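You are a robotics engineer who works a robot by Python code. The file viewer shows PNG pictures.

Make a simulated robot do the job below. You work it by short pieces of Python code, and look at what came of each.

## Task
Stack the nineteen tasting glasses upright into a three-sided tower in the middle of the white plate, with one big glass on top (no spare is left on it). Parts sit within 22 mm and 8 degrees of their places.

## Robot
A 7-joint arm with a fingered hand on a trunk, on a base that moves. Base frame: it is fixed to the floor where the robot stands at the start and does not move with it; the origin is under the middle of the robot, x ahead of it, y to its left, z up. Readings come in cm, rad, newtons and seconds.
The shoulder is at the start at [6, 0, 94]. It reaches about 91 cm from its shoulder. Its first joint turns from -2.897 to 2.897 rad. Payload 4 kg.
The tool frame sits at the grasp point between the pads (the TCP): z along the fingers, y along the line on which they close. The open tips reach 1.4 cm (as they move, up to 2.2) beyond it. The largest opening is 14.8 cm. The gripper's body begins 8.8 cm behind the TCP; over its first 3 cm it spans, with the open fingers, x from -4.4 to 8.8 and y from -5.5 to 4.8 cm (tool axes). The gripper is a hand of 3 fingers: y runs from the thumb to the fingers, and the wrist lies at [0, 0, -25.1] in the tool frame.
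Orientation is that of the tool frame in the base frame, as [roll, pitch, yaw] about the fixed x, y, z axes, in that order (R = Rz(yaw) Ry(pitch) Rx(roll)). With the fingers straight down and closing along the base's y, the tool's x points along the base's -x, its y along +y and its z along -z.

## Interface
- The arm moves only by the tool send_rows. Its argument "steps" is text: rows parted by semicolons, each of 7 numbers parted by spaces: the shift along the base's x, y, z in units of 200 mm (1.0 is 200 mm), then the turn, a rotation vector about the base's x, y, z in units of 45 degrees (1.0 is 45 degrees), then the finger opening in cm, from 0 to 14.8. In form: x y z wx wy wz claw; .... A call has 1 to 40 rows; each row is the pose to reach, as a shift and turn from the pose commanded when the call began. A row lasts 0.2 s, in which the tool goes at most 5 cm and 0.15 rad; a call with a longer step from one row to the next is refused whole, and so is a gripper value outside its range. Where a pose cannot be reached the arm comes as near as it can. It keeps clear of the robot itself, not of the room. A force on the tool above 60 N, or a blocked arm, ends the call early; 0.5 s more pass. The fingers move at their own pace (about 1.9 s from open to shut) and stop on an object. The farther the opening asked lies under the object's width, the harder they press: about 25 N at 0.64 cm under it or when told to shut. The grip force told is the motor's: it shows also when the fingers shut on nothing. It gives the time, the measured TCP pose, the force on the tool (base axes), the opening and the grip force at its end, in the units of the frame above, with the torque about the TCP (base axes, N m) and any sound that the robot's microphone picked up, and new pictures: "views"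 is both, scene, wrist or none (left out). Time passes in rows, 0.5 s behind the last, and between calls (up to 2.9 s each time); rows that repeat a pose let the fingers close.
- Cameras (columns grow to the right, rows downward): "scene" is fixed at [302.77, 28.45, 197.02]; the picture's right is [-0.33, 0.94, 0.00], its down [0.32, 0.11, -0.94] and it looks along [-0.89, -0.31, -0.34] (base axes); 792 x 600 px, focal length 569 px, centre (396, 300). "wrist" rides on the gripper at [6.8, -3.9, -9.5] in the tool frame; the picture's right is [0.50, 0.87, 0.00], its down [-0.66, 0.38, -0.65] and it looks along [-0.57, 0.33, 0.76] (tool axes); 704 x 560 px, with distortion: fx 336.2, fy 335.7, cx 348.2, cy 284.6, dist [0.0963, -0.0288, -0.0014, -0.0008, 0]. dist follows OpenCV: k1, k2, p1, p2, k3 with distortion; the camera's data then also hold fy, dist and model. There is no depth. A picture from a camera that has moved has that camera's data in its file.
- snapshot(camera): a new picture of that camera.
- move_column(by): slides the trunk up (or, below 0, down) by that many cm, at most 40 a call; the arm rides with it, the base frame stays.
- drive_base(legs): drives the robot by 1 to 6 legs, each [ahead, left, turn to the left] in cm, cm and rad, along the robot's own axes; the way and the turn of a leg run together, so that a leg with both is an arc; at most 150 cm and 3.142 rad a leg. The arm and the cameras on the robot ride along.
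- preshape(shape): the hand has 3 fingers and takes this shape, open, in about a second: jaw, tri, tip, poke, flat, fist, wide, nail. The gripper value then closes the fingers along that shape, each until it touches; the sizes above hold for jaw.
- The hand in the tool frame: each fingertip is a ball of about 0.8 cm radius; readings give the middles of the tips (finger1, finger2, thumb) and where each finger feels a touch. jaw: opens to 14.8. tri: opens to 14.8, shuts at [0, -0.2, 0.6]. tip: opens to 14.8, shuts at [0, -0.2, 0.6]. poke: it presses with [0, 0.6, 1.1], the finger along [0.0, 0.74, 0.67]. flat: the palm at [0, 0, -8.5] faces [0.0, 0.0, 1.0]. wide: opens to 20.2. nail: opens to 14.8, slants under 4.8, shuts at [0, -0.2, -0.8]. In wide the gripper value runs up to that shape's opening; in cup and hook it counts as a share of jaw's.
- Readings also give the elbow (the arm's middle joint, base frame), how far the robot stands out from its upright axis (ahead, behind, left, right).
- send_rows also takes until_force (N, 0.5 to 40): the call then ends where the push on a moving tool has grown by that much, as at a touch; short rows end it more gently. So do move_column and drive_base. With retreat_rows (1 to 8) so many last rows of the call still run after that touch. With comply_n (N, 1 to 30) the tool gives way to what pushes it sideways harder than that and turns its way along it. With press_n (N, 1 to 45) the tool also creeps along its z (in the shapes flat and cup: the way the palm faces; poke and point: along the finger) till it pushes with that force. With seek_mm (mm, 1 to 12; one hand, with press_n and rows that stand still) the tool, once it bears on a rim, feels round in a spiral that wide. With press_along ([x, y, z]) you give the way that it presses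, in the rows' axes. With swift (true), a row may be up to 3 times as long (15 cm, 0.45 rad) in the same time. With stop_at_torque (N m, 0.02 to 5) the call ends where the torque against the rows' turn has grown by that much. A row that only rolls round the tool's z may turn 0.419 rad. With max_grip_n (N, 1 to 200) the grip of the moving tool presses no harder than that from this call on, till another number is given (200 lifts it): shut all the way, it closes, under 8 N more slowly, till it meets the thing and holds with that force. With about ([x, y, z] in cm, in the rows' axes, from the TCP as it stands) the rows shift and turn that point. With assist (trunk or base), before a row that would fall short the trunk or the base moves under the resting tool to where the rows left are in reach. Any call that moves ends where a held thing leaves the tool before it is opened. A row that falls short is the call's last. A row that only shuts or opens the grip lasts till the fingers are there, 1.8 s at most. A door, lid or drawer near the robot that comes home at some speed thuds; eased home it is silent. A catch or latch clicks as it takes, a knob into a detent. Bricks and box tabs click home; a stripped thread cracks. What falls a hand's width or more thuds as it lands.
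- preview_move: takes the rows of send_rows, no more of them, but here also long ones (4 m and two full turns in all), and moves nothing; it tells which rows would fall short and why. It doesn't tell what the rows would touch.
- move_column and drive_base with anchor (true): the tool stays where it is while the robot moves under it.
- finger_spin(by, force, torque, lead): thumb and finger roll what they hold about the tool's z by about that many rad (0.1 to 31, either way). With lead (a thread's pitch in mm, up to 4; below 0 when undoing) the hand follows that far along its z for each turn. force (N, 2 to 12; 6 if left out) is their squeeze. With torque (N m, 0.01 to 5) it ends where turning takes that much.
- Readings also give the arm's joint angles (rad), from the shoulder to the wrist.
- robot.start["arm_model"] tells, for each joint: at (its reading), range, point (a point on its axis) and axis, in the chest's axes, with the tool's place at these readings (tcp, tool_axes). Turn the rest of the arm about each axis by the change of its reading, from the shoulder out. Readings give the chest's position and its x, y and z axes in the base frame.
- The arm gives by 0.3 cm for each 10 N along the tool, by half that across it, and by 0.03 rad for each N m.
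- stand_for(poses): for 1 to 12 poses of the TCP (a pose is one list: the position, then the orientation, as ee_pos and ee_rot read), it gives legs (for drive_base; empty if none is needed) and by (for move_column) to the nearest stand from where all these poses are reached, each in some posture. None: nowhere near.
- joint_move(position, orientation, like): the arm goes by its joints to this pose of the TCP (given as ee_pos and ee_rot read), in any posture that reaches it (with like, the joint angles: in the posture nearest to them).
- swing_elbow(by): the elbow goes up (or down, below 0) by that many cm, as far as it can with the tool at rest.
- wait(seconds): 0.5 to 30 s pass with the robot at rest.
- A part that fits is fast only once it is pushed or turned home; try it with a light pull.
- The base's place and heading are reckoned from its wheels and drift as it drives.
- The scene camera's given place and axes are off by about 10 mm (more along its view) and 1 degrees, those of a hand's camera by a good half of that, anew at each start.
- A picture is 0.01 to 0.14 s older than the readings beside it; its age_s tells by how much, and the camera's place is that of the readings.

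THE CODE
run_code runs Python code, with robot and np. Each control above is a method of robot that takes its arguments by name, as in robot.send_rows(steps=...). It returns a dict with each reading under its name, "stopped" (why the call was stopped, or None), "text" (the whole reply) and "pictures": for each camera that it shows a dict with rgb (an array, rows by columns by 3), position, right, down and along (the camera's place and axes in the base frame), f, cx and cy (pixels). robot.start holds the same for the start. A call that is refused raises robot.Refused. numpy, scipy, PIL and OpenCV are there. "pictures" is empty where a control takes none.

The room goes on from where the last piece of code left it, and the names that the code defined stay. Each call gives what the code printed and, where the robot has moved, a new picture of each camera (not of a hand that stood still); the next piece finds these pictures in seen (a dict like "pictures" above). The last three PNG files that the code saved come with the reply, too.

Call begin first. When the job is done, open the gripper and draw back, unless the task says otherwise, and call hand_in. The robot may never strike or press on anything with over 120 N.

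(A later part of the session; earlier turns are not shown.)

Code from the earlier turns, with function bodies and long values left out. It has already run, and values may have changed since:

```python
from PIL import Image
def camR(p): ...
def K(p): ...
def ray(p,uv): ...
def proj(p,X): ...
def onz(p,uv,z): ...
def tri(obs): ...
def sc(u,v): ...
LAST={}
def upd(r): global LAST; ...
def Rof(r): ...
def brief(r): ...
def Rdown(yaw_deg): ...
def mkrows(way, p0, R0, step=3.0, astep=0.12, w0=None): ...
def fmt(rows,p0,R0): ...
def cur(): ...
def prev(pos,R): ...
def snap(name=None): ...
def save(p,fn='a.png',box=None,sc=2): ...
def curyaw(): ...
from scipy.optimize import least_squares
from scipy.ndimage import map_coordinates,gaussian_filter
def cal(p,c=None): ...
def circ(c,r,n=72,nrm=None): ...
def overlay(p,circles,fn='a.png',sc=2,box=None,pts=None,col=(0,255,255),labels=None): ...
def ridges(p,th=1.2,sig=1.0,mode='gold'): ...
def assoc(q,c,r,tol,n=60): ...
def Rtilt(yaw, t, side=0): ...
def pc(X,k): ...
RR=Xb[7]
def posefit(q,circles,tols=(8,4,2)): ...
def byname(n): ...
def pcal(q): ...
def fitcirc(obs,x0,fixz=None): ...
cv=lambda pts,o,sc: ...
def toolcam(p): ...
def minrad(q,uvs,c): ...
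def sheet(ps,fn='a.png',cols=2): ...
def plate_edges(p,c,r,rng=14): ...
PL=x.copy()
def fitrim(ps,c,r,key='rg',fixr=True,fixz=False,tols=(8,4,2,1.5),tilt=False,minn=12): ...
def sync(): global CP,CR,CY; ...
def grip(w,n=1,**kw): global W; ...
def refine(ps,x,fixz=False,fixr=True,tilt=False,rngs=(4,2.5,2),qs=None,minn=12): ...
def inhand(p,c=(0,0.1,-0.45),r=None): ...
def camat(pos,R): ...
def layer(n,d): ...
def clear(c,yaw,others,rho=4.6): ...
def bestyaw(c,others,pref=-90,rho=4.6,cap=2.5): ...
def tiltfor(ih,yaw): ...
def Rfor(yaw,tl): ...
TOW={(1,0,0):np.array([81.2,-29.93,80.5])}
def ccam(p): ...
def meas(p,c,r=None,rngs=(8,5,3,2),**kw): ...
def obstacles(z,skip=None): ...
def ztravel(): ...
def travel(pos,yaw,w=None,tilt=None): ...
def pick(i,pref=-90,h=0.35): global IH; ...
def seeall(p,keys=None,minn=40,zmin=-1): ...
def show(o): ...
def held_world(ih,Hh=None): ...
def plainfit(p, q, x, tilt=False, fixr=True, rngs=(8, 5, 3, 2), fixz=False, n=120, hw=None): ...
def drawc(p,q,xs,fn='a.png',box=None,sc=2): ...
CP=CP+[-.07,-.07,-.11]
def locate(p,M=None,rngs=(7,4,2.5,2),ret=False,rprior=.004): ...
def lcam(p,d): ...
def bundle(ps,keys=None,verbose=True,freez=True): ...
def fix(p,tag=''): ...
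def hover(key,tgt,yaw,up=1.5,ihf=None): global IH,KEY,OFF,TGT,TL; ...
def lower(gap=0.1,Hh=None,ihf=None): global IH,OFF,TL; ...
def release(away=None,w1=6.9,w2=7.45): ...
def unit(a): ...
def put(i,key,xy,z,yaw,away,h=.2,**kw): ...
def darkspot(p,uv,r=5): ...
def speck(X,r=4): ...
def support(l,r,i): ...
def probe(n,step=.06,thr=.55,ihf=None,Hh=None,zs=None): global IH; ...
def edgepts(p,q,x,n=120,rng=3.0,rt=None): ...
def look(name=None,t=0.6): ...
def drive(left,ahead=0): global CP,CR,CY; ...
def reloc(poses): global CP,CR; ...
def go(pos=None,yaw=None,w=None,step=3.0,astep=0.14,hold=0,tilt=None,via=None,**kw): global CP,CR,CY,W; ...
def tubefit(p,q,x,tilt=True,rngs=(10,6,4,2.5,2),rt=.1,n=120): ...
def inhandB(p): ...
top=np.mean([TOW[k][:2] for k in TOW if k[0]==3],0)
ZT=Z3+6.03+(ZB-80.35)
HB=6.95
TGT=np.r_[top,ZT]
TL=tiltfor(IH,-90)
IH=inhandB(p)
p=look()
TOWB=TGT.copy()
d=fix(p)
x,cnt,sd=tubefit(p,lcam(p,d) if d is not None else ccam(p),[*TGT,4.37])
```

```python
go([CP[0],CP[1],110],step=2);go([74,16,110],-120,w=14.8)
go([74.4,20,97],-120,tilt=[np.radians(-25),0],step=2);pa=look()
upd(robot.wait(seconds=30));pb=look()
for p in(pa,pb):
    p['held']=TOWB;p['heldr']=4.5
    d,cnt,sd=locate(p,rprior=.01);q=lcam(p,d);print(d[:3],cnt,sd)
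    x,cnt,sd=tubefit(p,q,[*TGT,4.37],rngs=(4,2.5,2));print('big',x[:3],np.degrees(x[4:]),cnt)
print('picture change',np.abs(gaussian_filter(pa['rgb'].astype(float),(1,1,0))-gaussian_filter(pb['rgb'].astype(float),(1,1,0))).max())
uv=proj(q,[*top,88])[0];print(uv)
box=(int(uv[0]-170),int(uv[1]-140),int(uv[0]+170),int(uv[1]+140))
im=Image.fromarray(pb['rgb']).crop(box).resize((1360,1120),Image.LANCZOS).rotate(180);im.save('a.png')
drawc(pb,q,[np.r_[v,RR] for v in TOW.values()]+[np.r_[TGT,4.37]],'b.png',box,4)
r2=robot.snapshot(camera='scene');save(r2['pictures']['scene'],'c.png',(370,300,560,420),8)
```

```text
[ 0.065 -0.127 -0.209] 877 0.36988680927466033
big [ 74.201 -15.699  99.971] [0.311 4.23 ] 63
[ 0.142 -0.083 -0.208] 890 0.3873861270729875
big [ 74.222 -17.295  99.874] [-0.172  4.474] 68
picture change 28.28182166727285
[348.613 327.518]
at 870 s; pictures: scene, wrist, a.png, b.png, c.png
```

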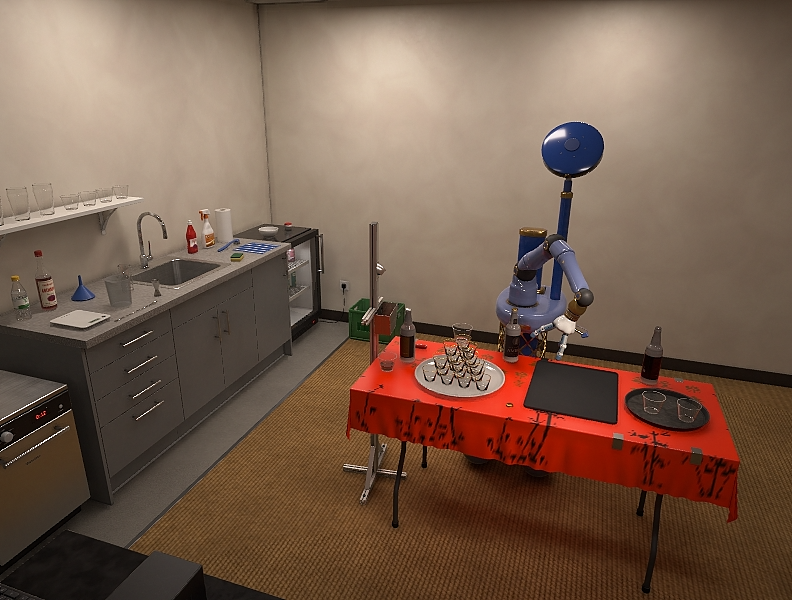

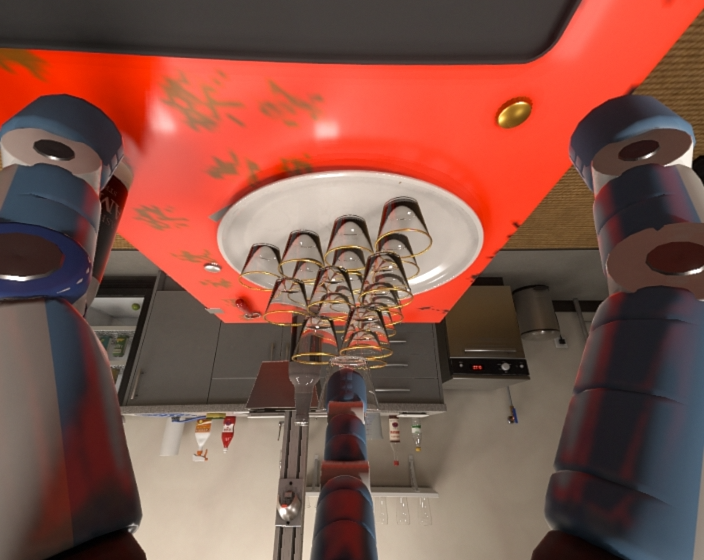

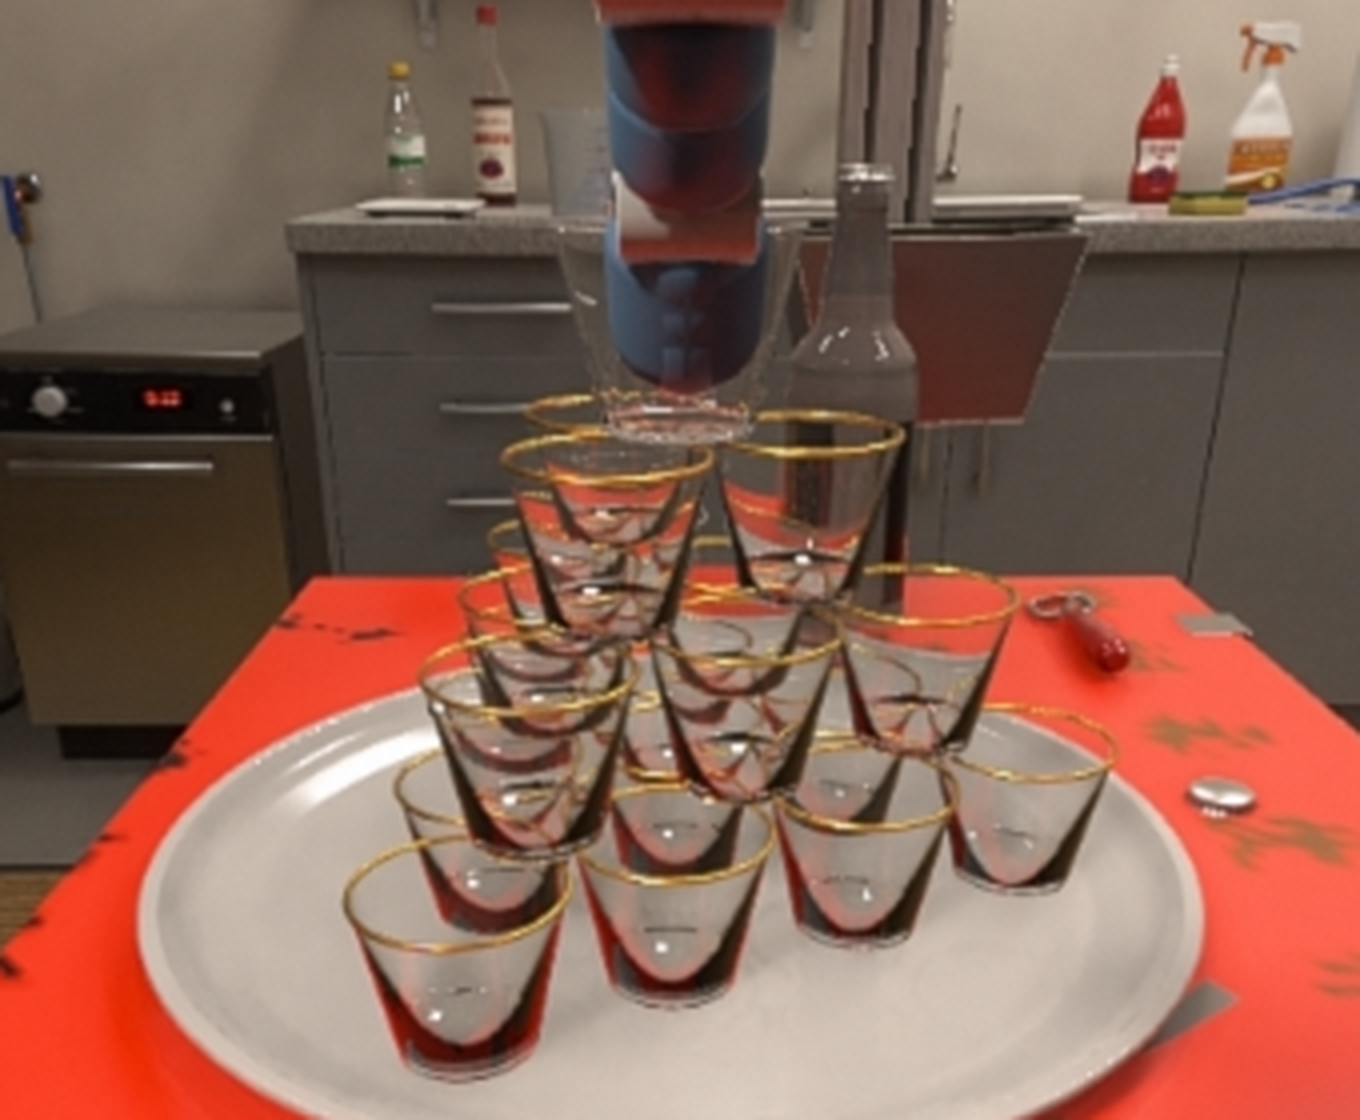

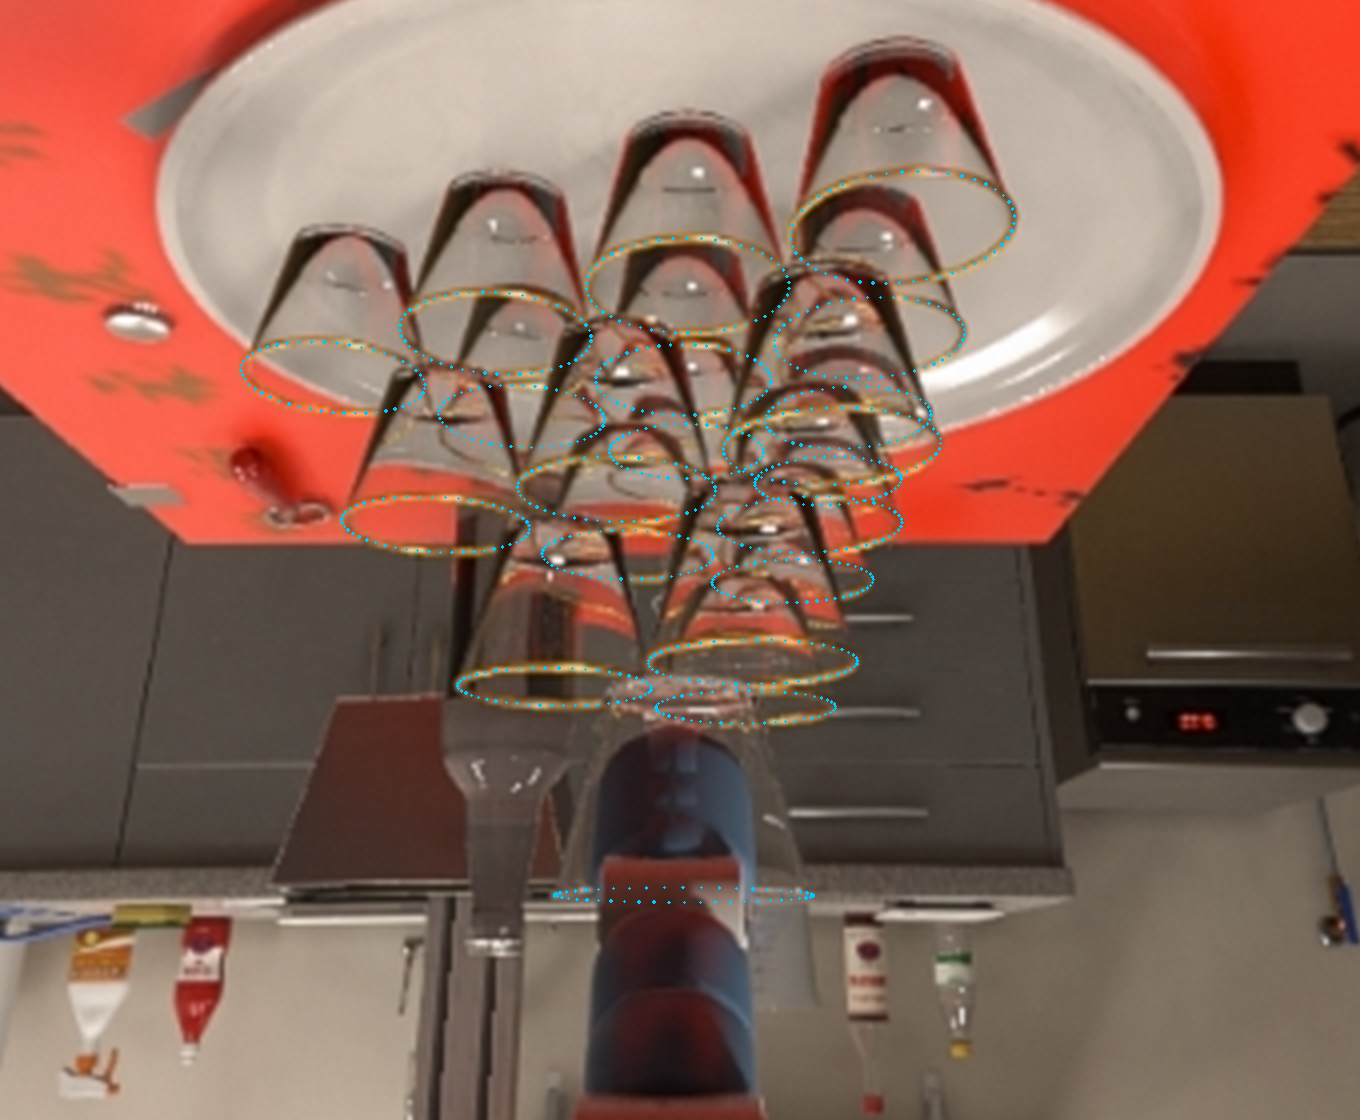

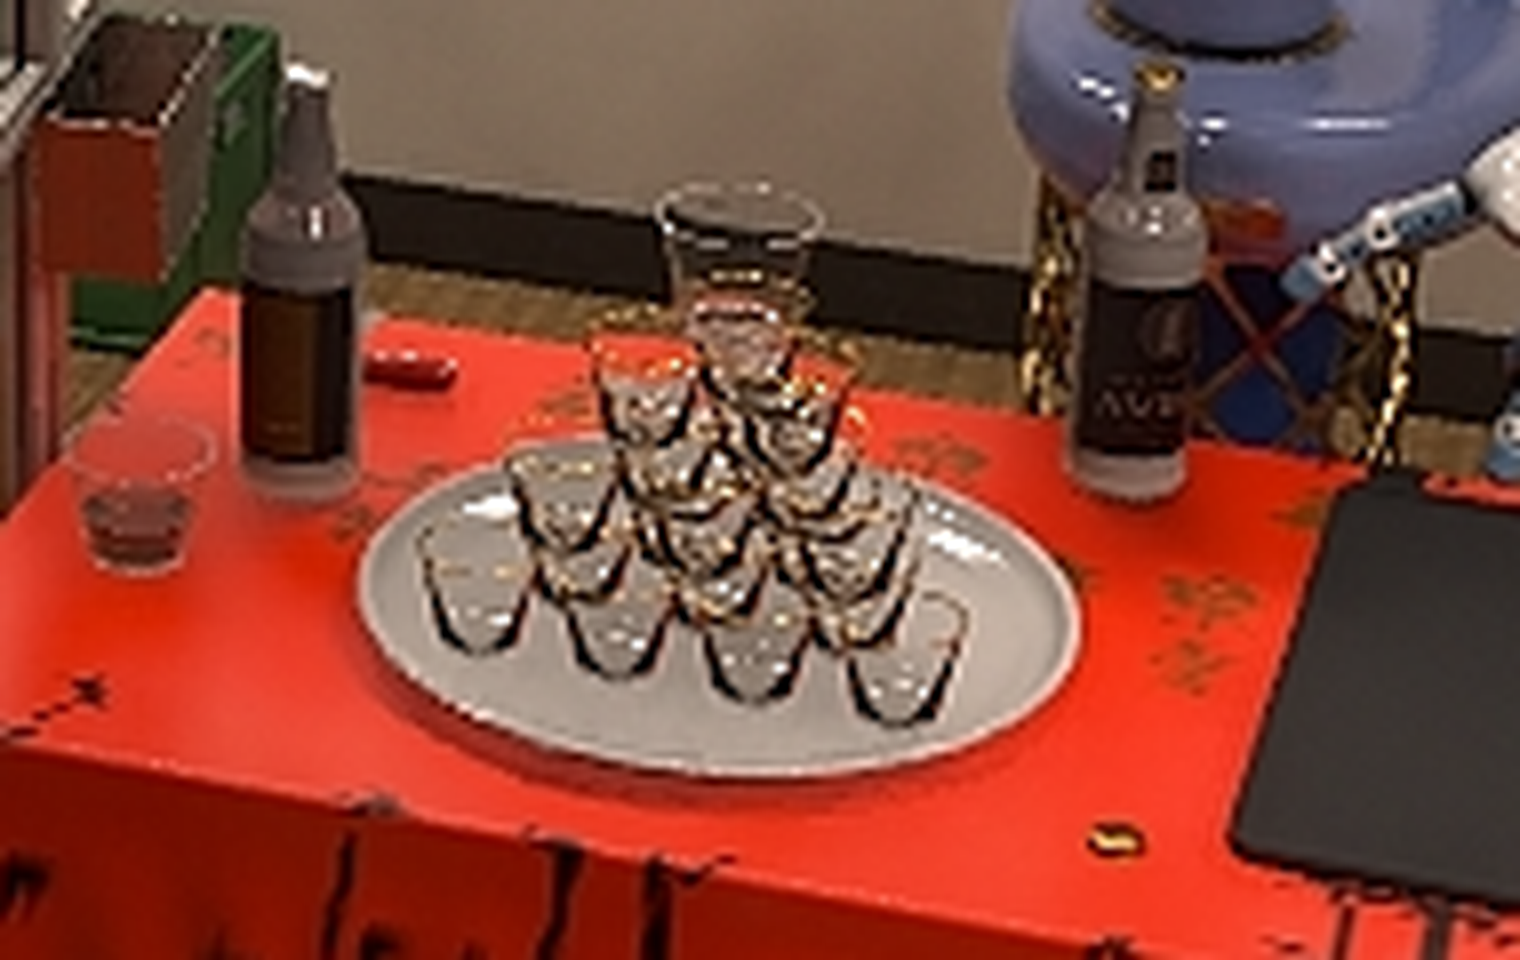

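```python
go([74.4,14,108],-120,step=2);go([72,2,114],-120);pa=look(t=2)
upd(robot.wait(seconds=30));pb=look()
for p in(pa,pb):
    p['held']=TOWB;p['heldr']=4.5
    d,cnt,sd=locate(p,rprior=.006);q=lcam(p,d);print('fix',d[:3],cnt,round(sd,2))
    x,cnt,sd=tubefit(p,q,[*TGT,4.37],rngs=(4,2.5,2));print(' big',x[:3],np.degrees(x[4:]),cnt)
    for k in[(3,0,0),(3,0,1),(3,1,0),(2,0,2),(2,2,0),(1,0,3),(1,3,0)]:
        y,cnt,sd=refine([p],[*TOW[k],RR],qs=[q],fixz=True,rngs=(3,2),minn=30)
        if y is not None: print('  ',k,(y[:2]-TOW[k][:2]).round(2),end='')
    e=plate_edges(p,PL[:3],PL[3],10);P=onz(q,e,PL[2]+.1)
    o_=least_squares(lambda c:np.hypot(P[:,0]-c[0],P[:,1]-c[1])-c[2],[*PL[:2],PL[3]],loss='soft_l1',f_scale=.1);print('\n plate',o_.x,len(e),'tower centre',np.mean([v[:2] for v in TOW.values()],0))
save(pb,'a.png',(170,60,540,400),4)
go([70,22,110],-60);go([66,40,104],20);p1_=look();go([70,38,96],35,step=2);p2_=look()
for X in([74.2,62.3,81.2],[76.5,75.4,81.2]):
    print([tubefit(p,ccam(p),[*X,4.37],tilt=False,rngs=(10,6,4,2))[0][:3] for p in(p1_,p2_)])
uv=proj(ccam(p2_),[75,67,79])[0];save(p2_,'b.png',(int(uv[0]-110),int(uv[1]-80),int(uv[0]+110),int(uv[1]+80)),6)
```

```text
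fix [ 0.062  0.118 -0.032] 861 0.35
 big [ 74.397 -18.101  99.641] [0.343 0.165] 71
   (3, 0, 1) [ 0.01 -0.06]   (3, 1, 0) [ 0.13 -0.11]   (2, 0, 2) [-0.03  0.02]   (2, 2, 0) [-0.08  0.03]   (1, 0, 3) [0.01 0.04]   (1, 3, 0) [0.02 0.  ]
 plate [ 74.568 -18.036  20.373] 129 tower centre [ 74.445 -18.105]
fix [ 0.07   0.116 -0.03 ] 866 0.35
 big [ 74.401 -18.119  99.632] [0.262 0.099] 70
   (3, 0, 1) [ 0.01 -0.05]   (3, 1, 0) [ 0.13 -0.12]   (2, 0, 2) [-0.03  0.02]   (2, 2, 0) [-0.07  0.02]   (1, 0, 3) [0.01 0.04]   (1, 3, 0) [ 0.03 -0.01]
 plate [ 74.559 -18.037  20.377] 121 tower centre [ 74.445 -18.105]
[array([74.171, 62.799, 81.017]), array([74.33 , 62.697, 81.255])]
[array([76.238, 75.759, 80.9  ]), array([76.408, 75.427, 81.315])]
at 912 s; pictures: scene, wrist, a.png, b.png
```

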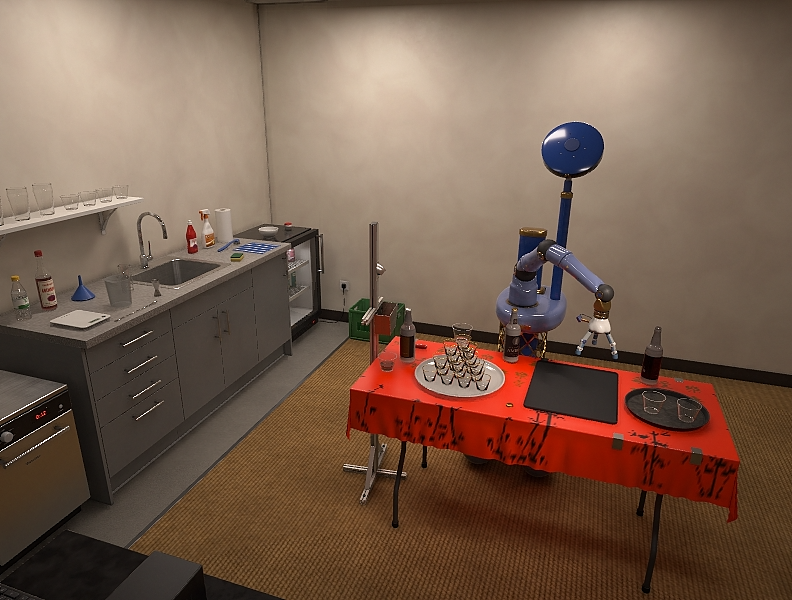

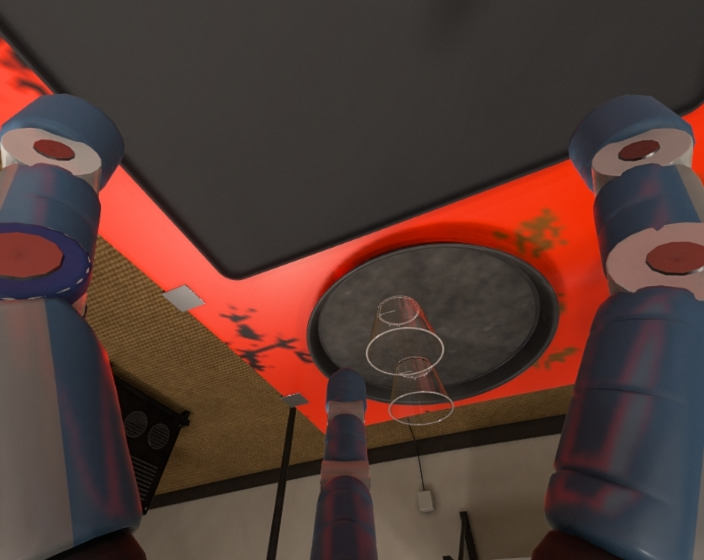

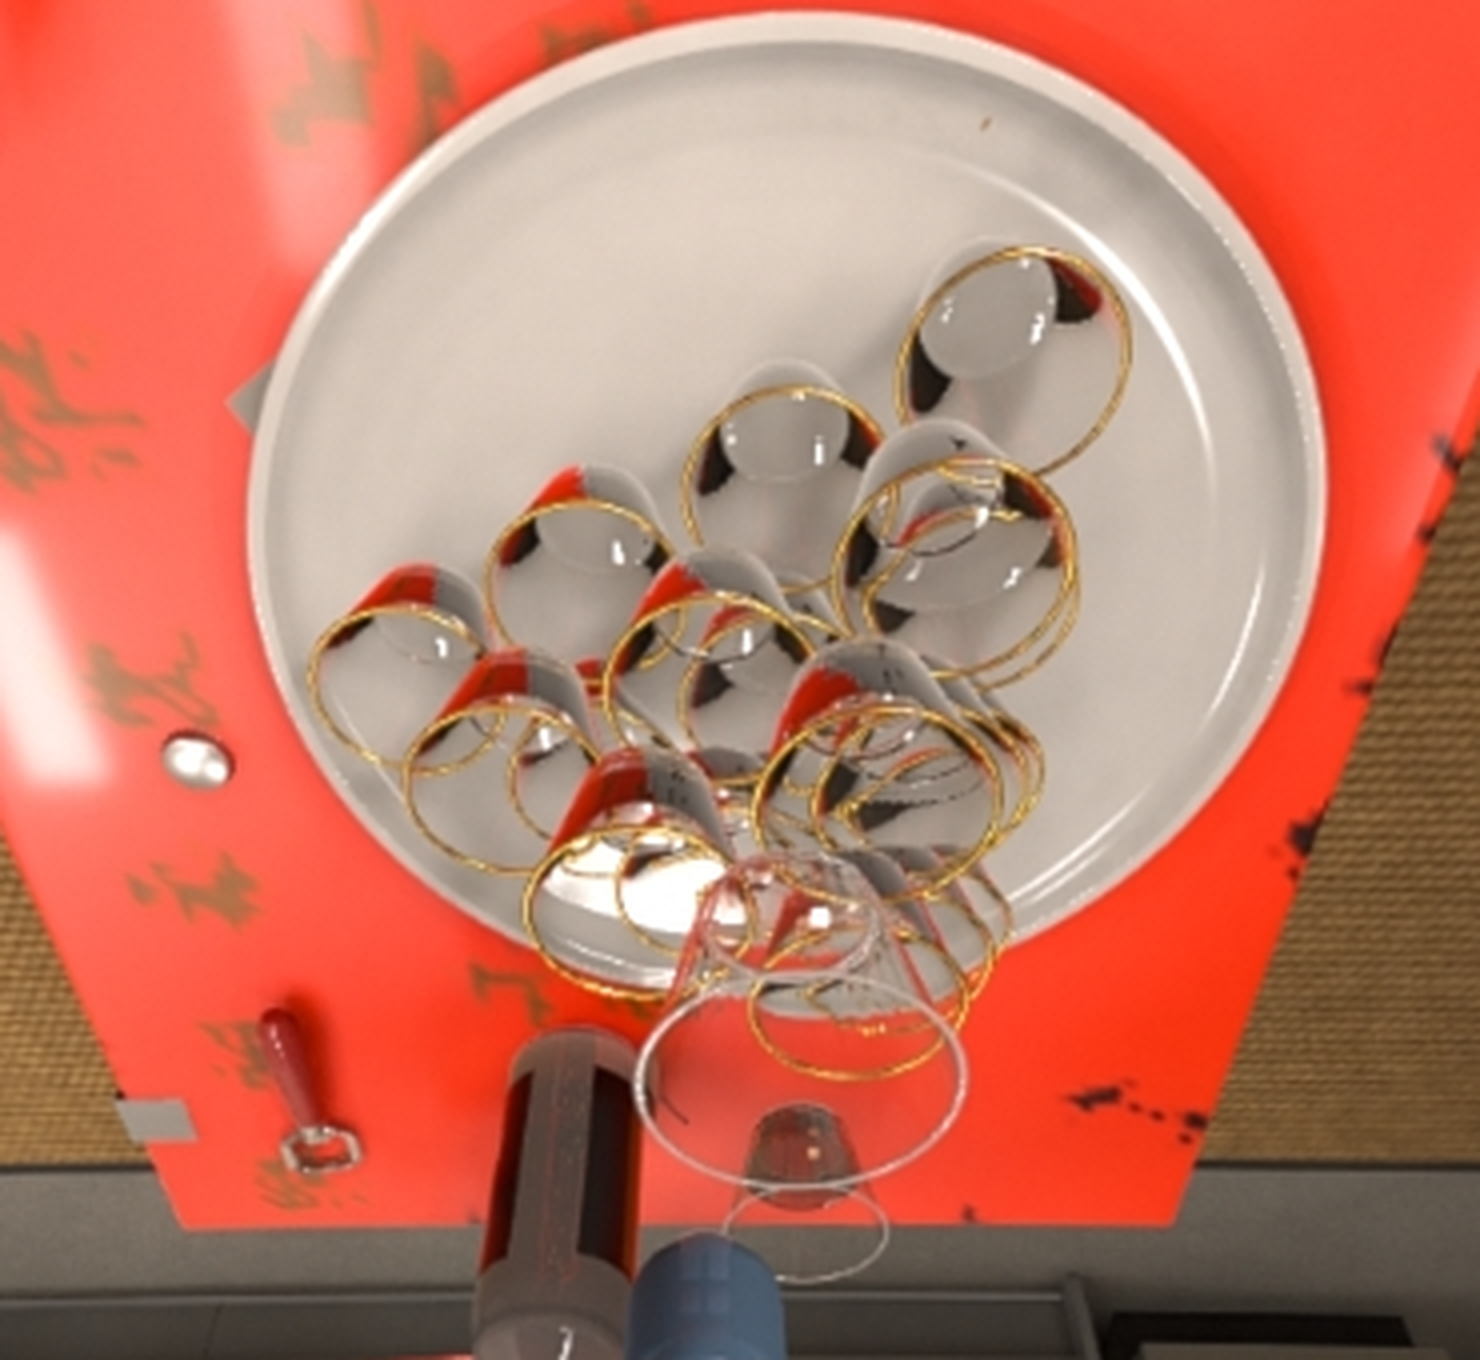

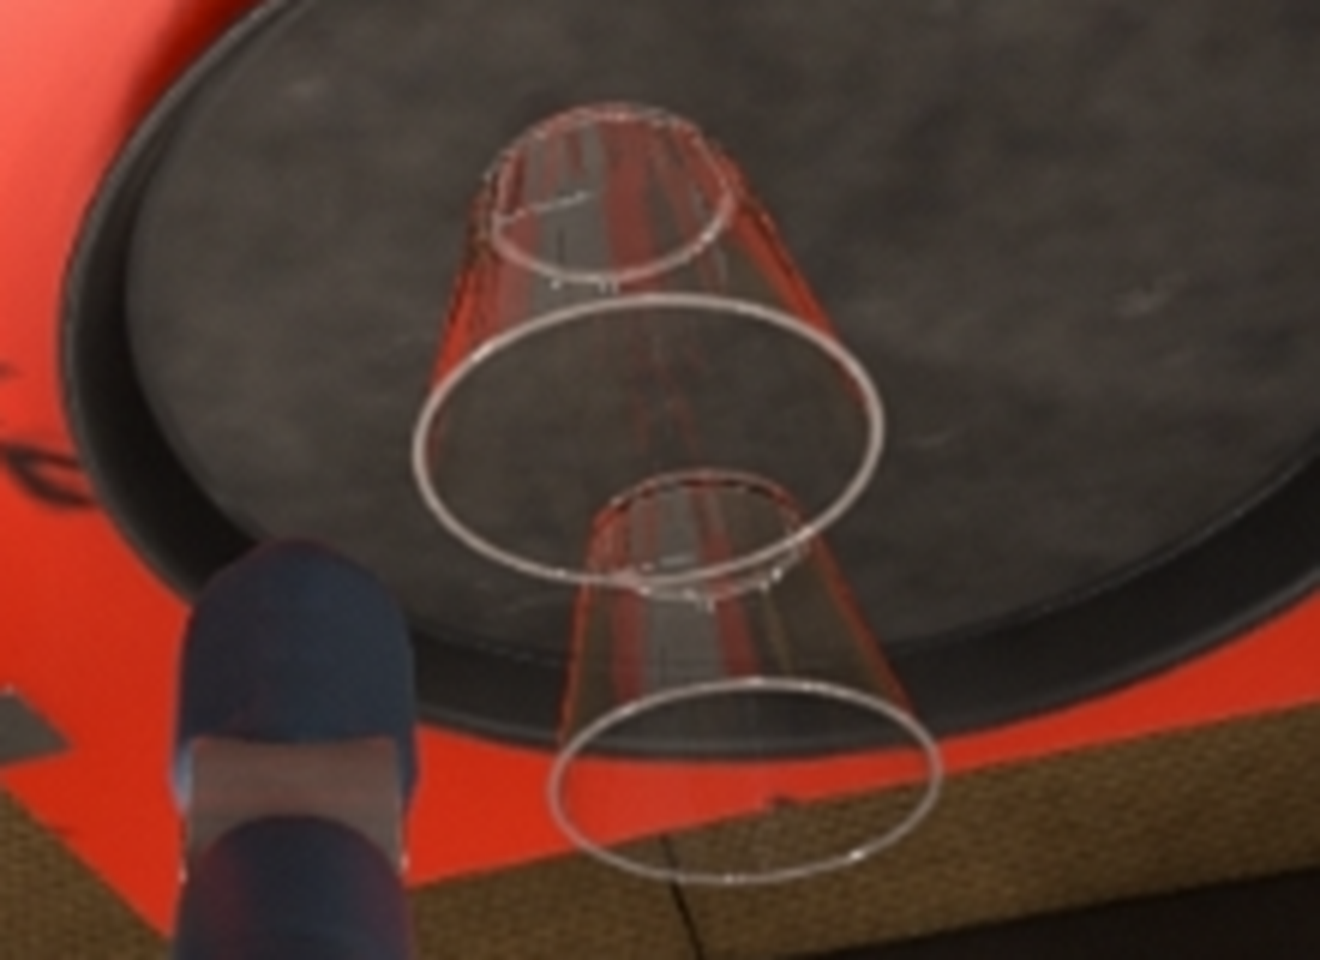

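```python
go([68,30,115],0,step=2.5);go([56,14,120],-40)
r=upd(robot.drive_base(legs=[[-20,0,0]]));brief(r)
upd(robot.wait(seconds=3))
r2=robot.snapshot(camera='scene');save(r2['pictures']['scene'],'a.png',(340,280,750,480),4)
```

```text
t 918.4 pos [35.71, 14.49, 120.05] rot [-3.141, -0.005, 2.449] F [-0.3, 0.5, -0.4] w 14.77 gf 0.0 stop None
at 921 s; pictures: scene, wrist, a.png
```

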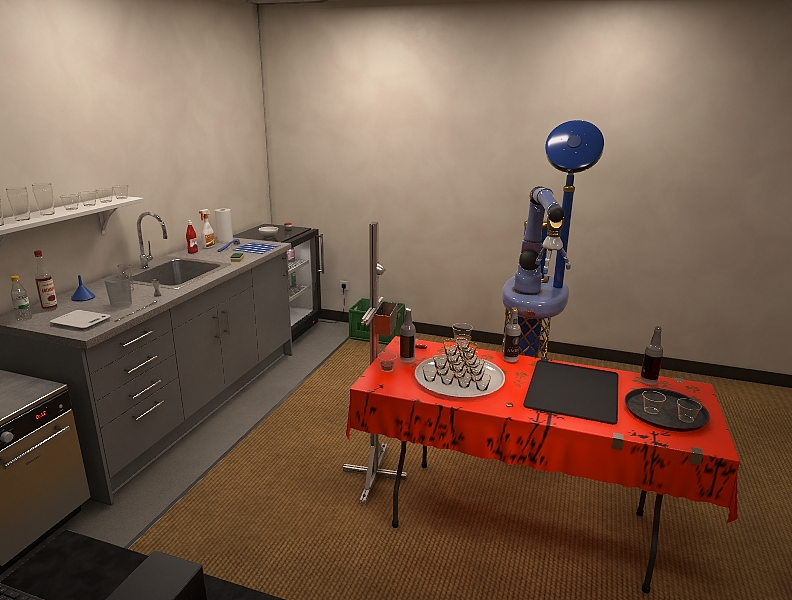

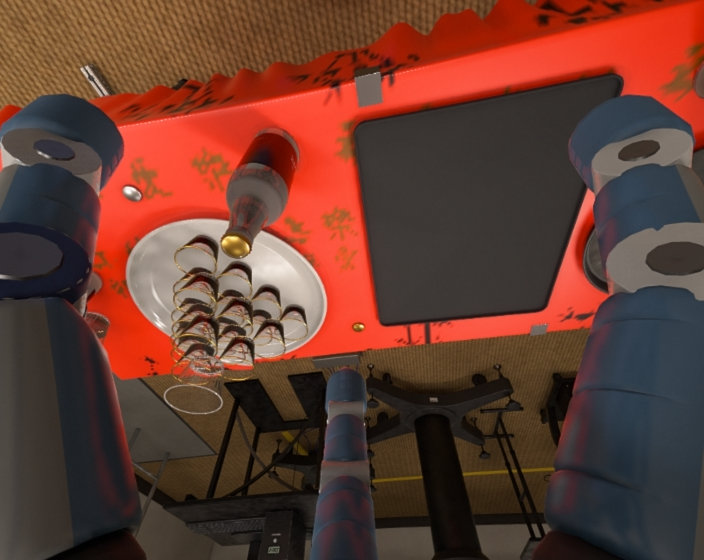

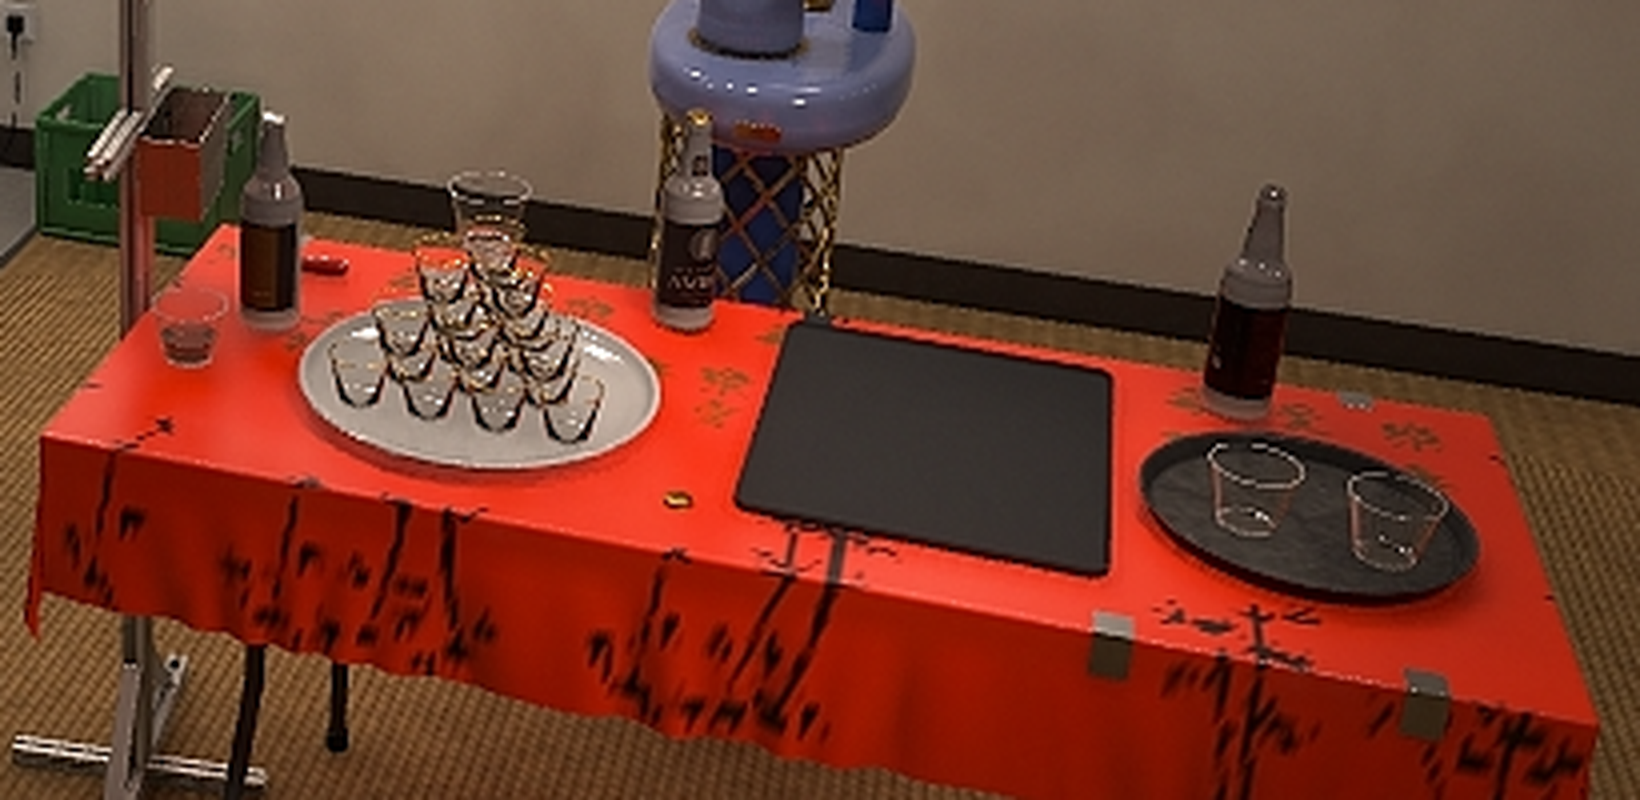

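Request:
hand_in()

```text
Handed in.
```

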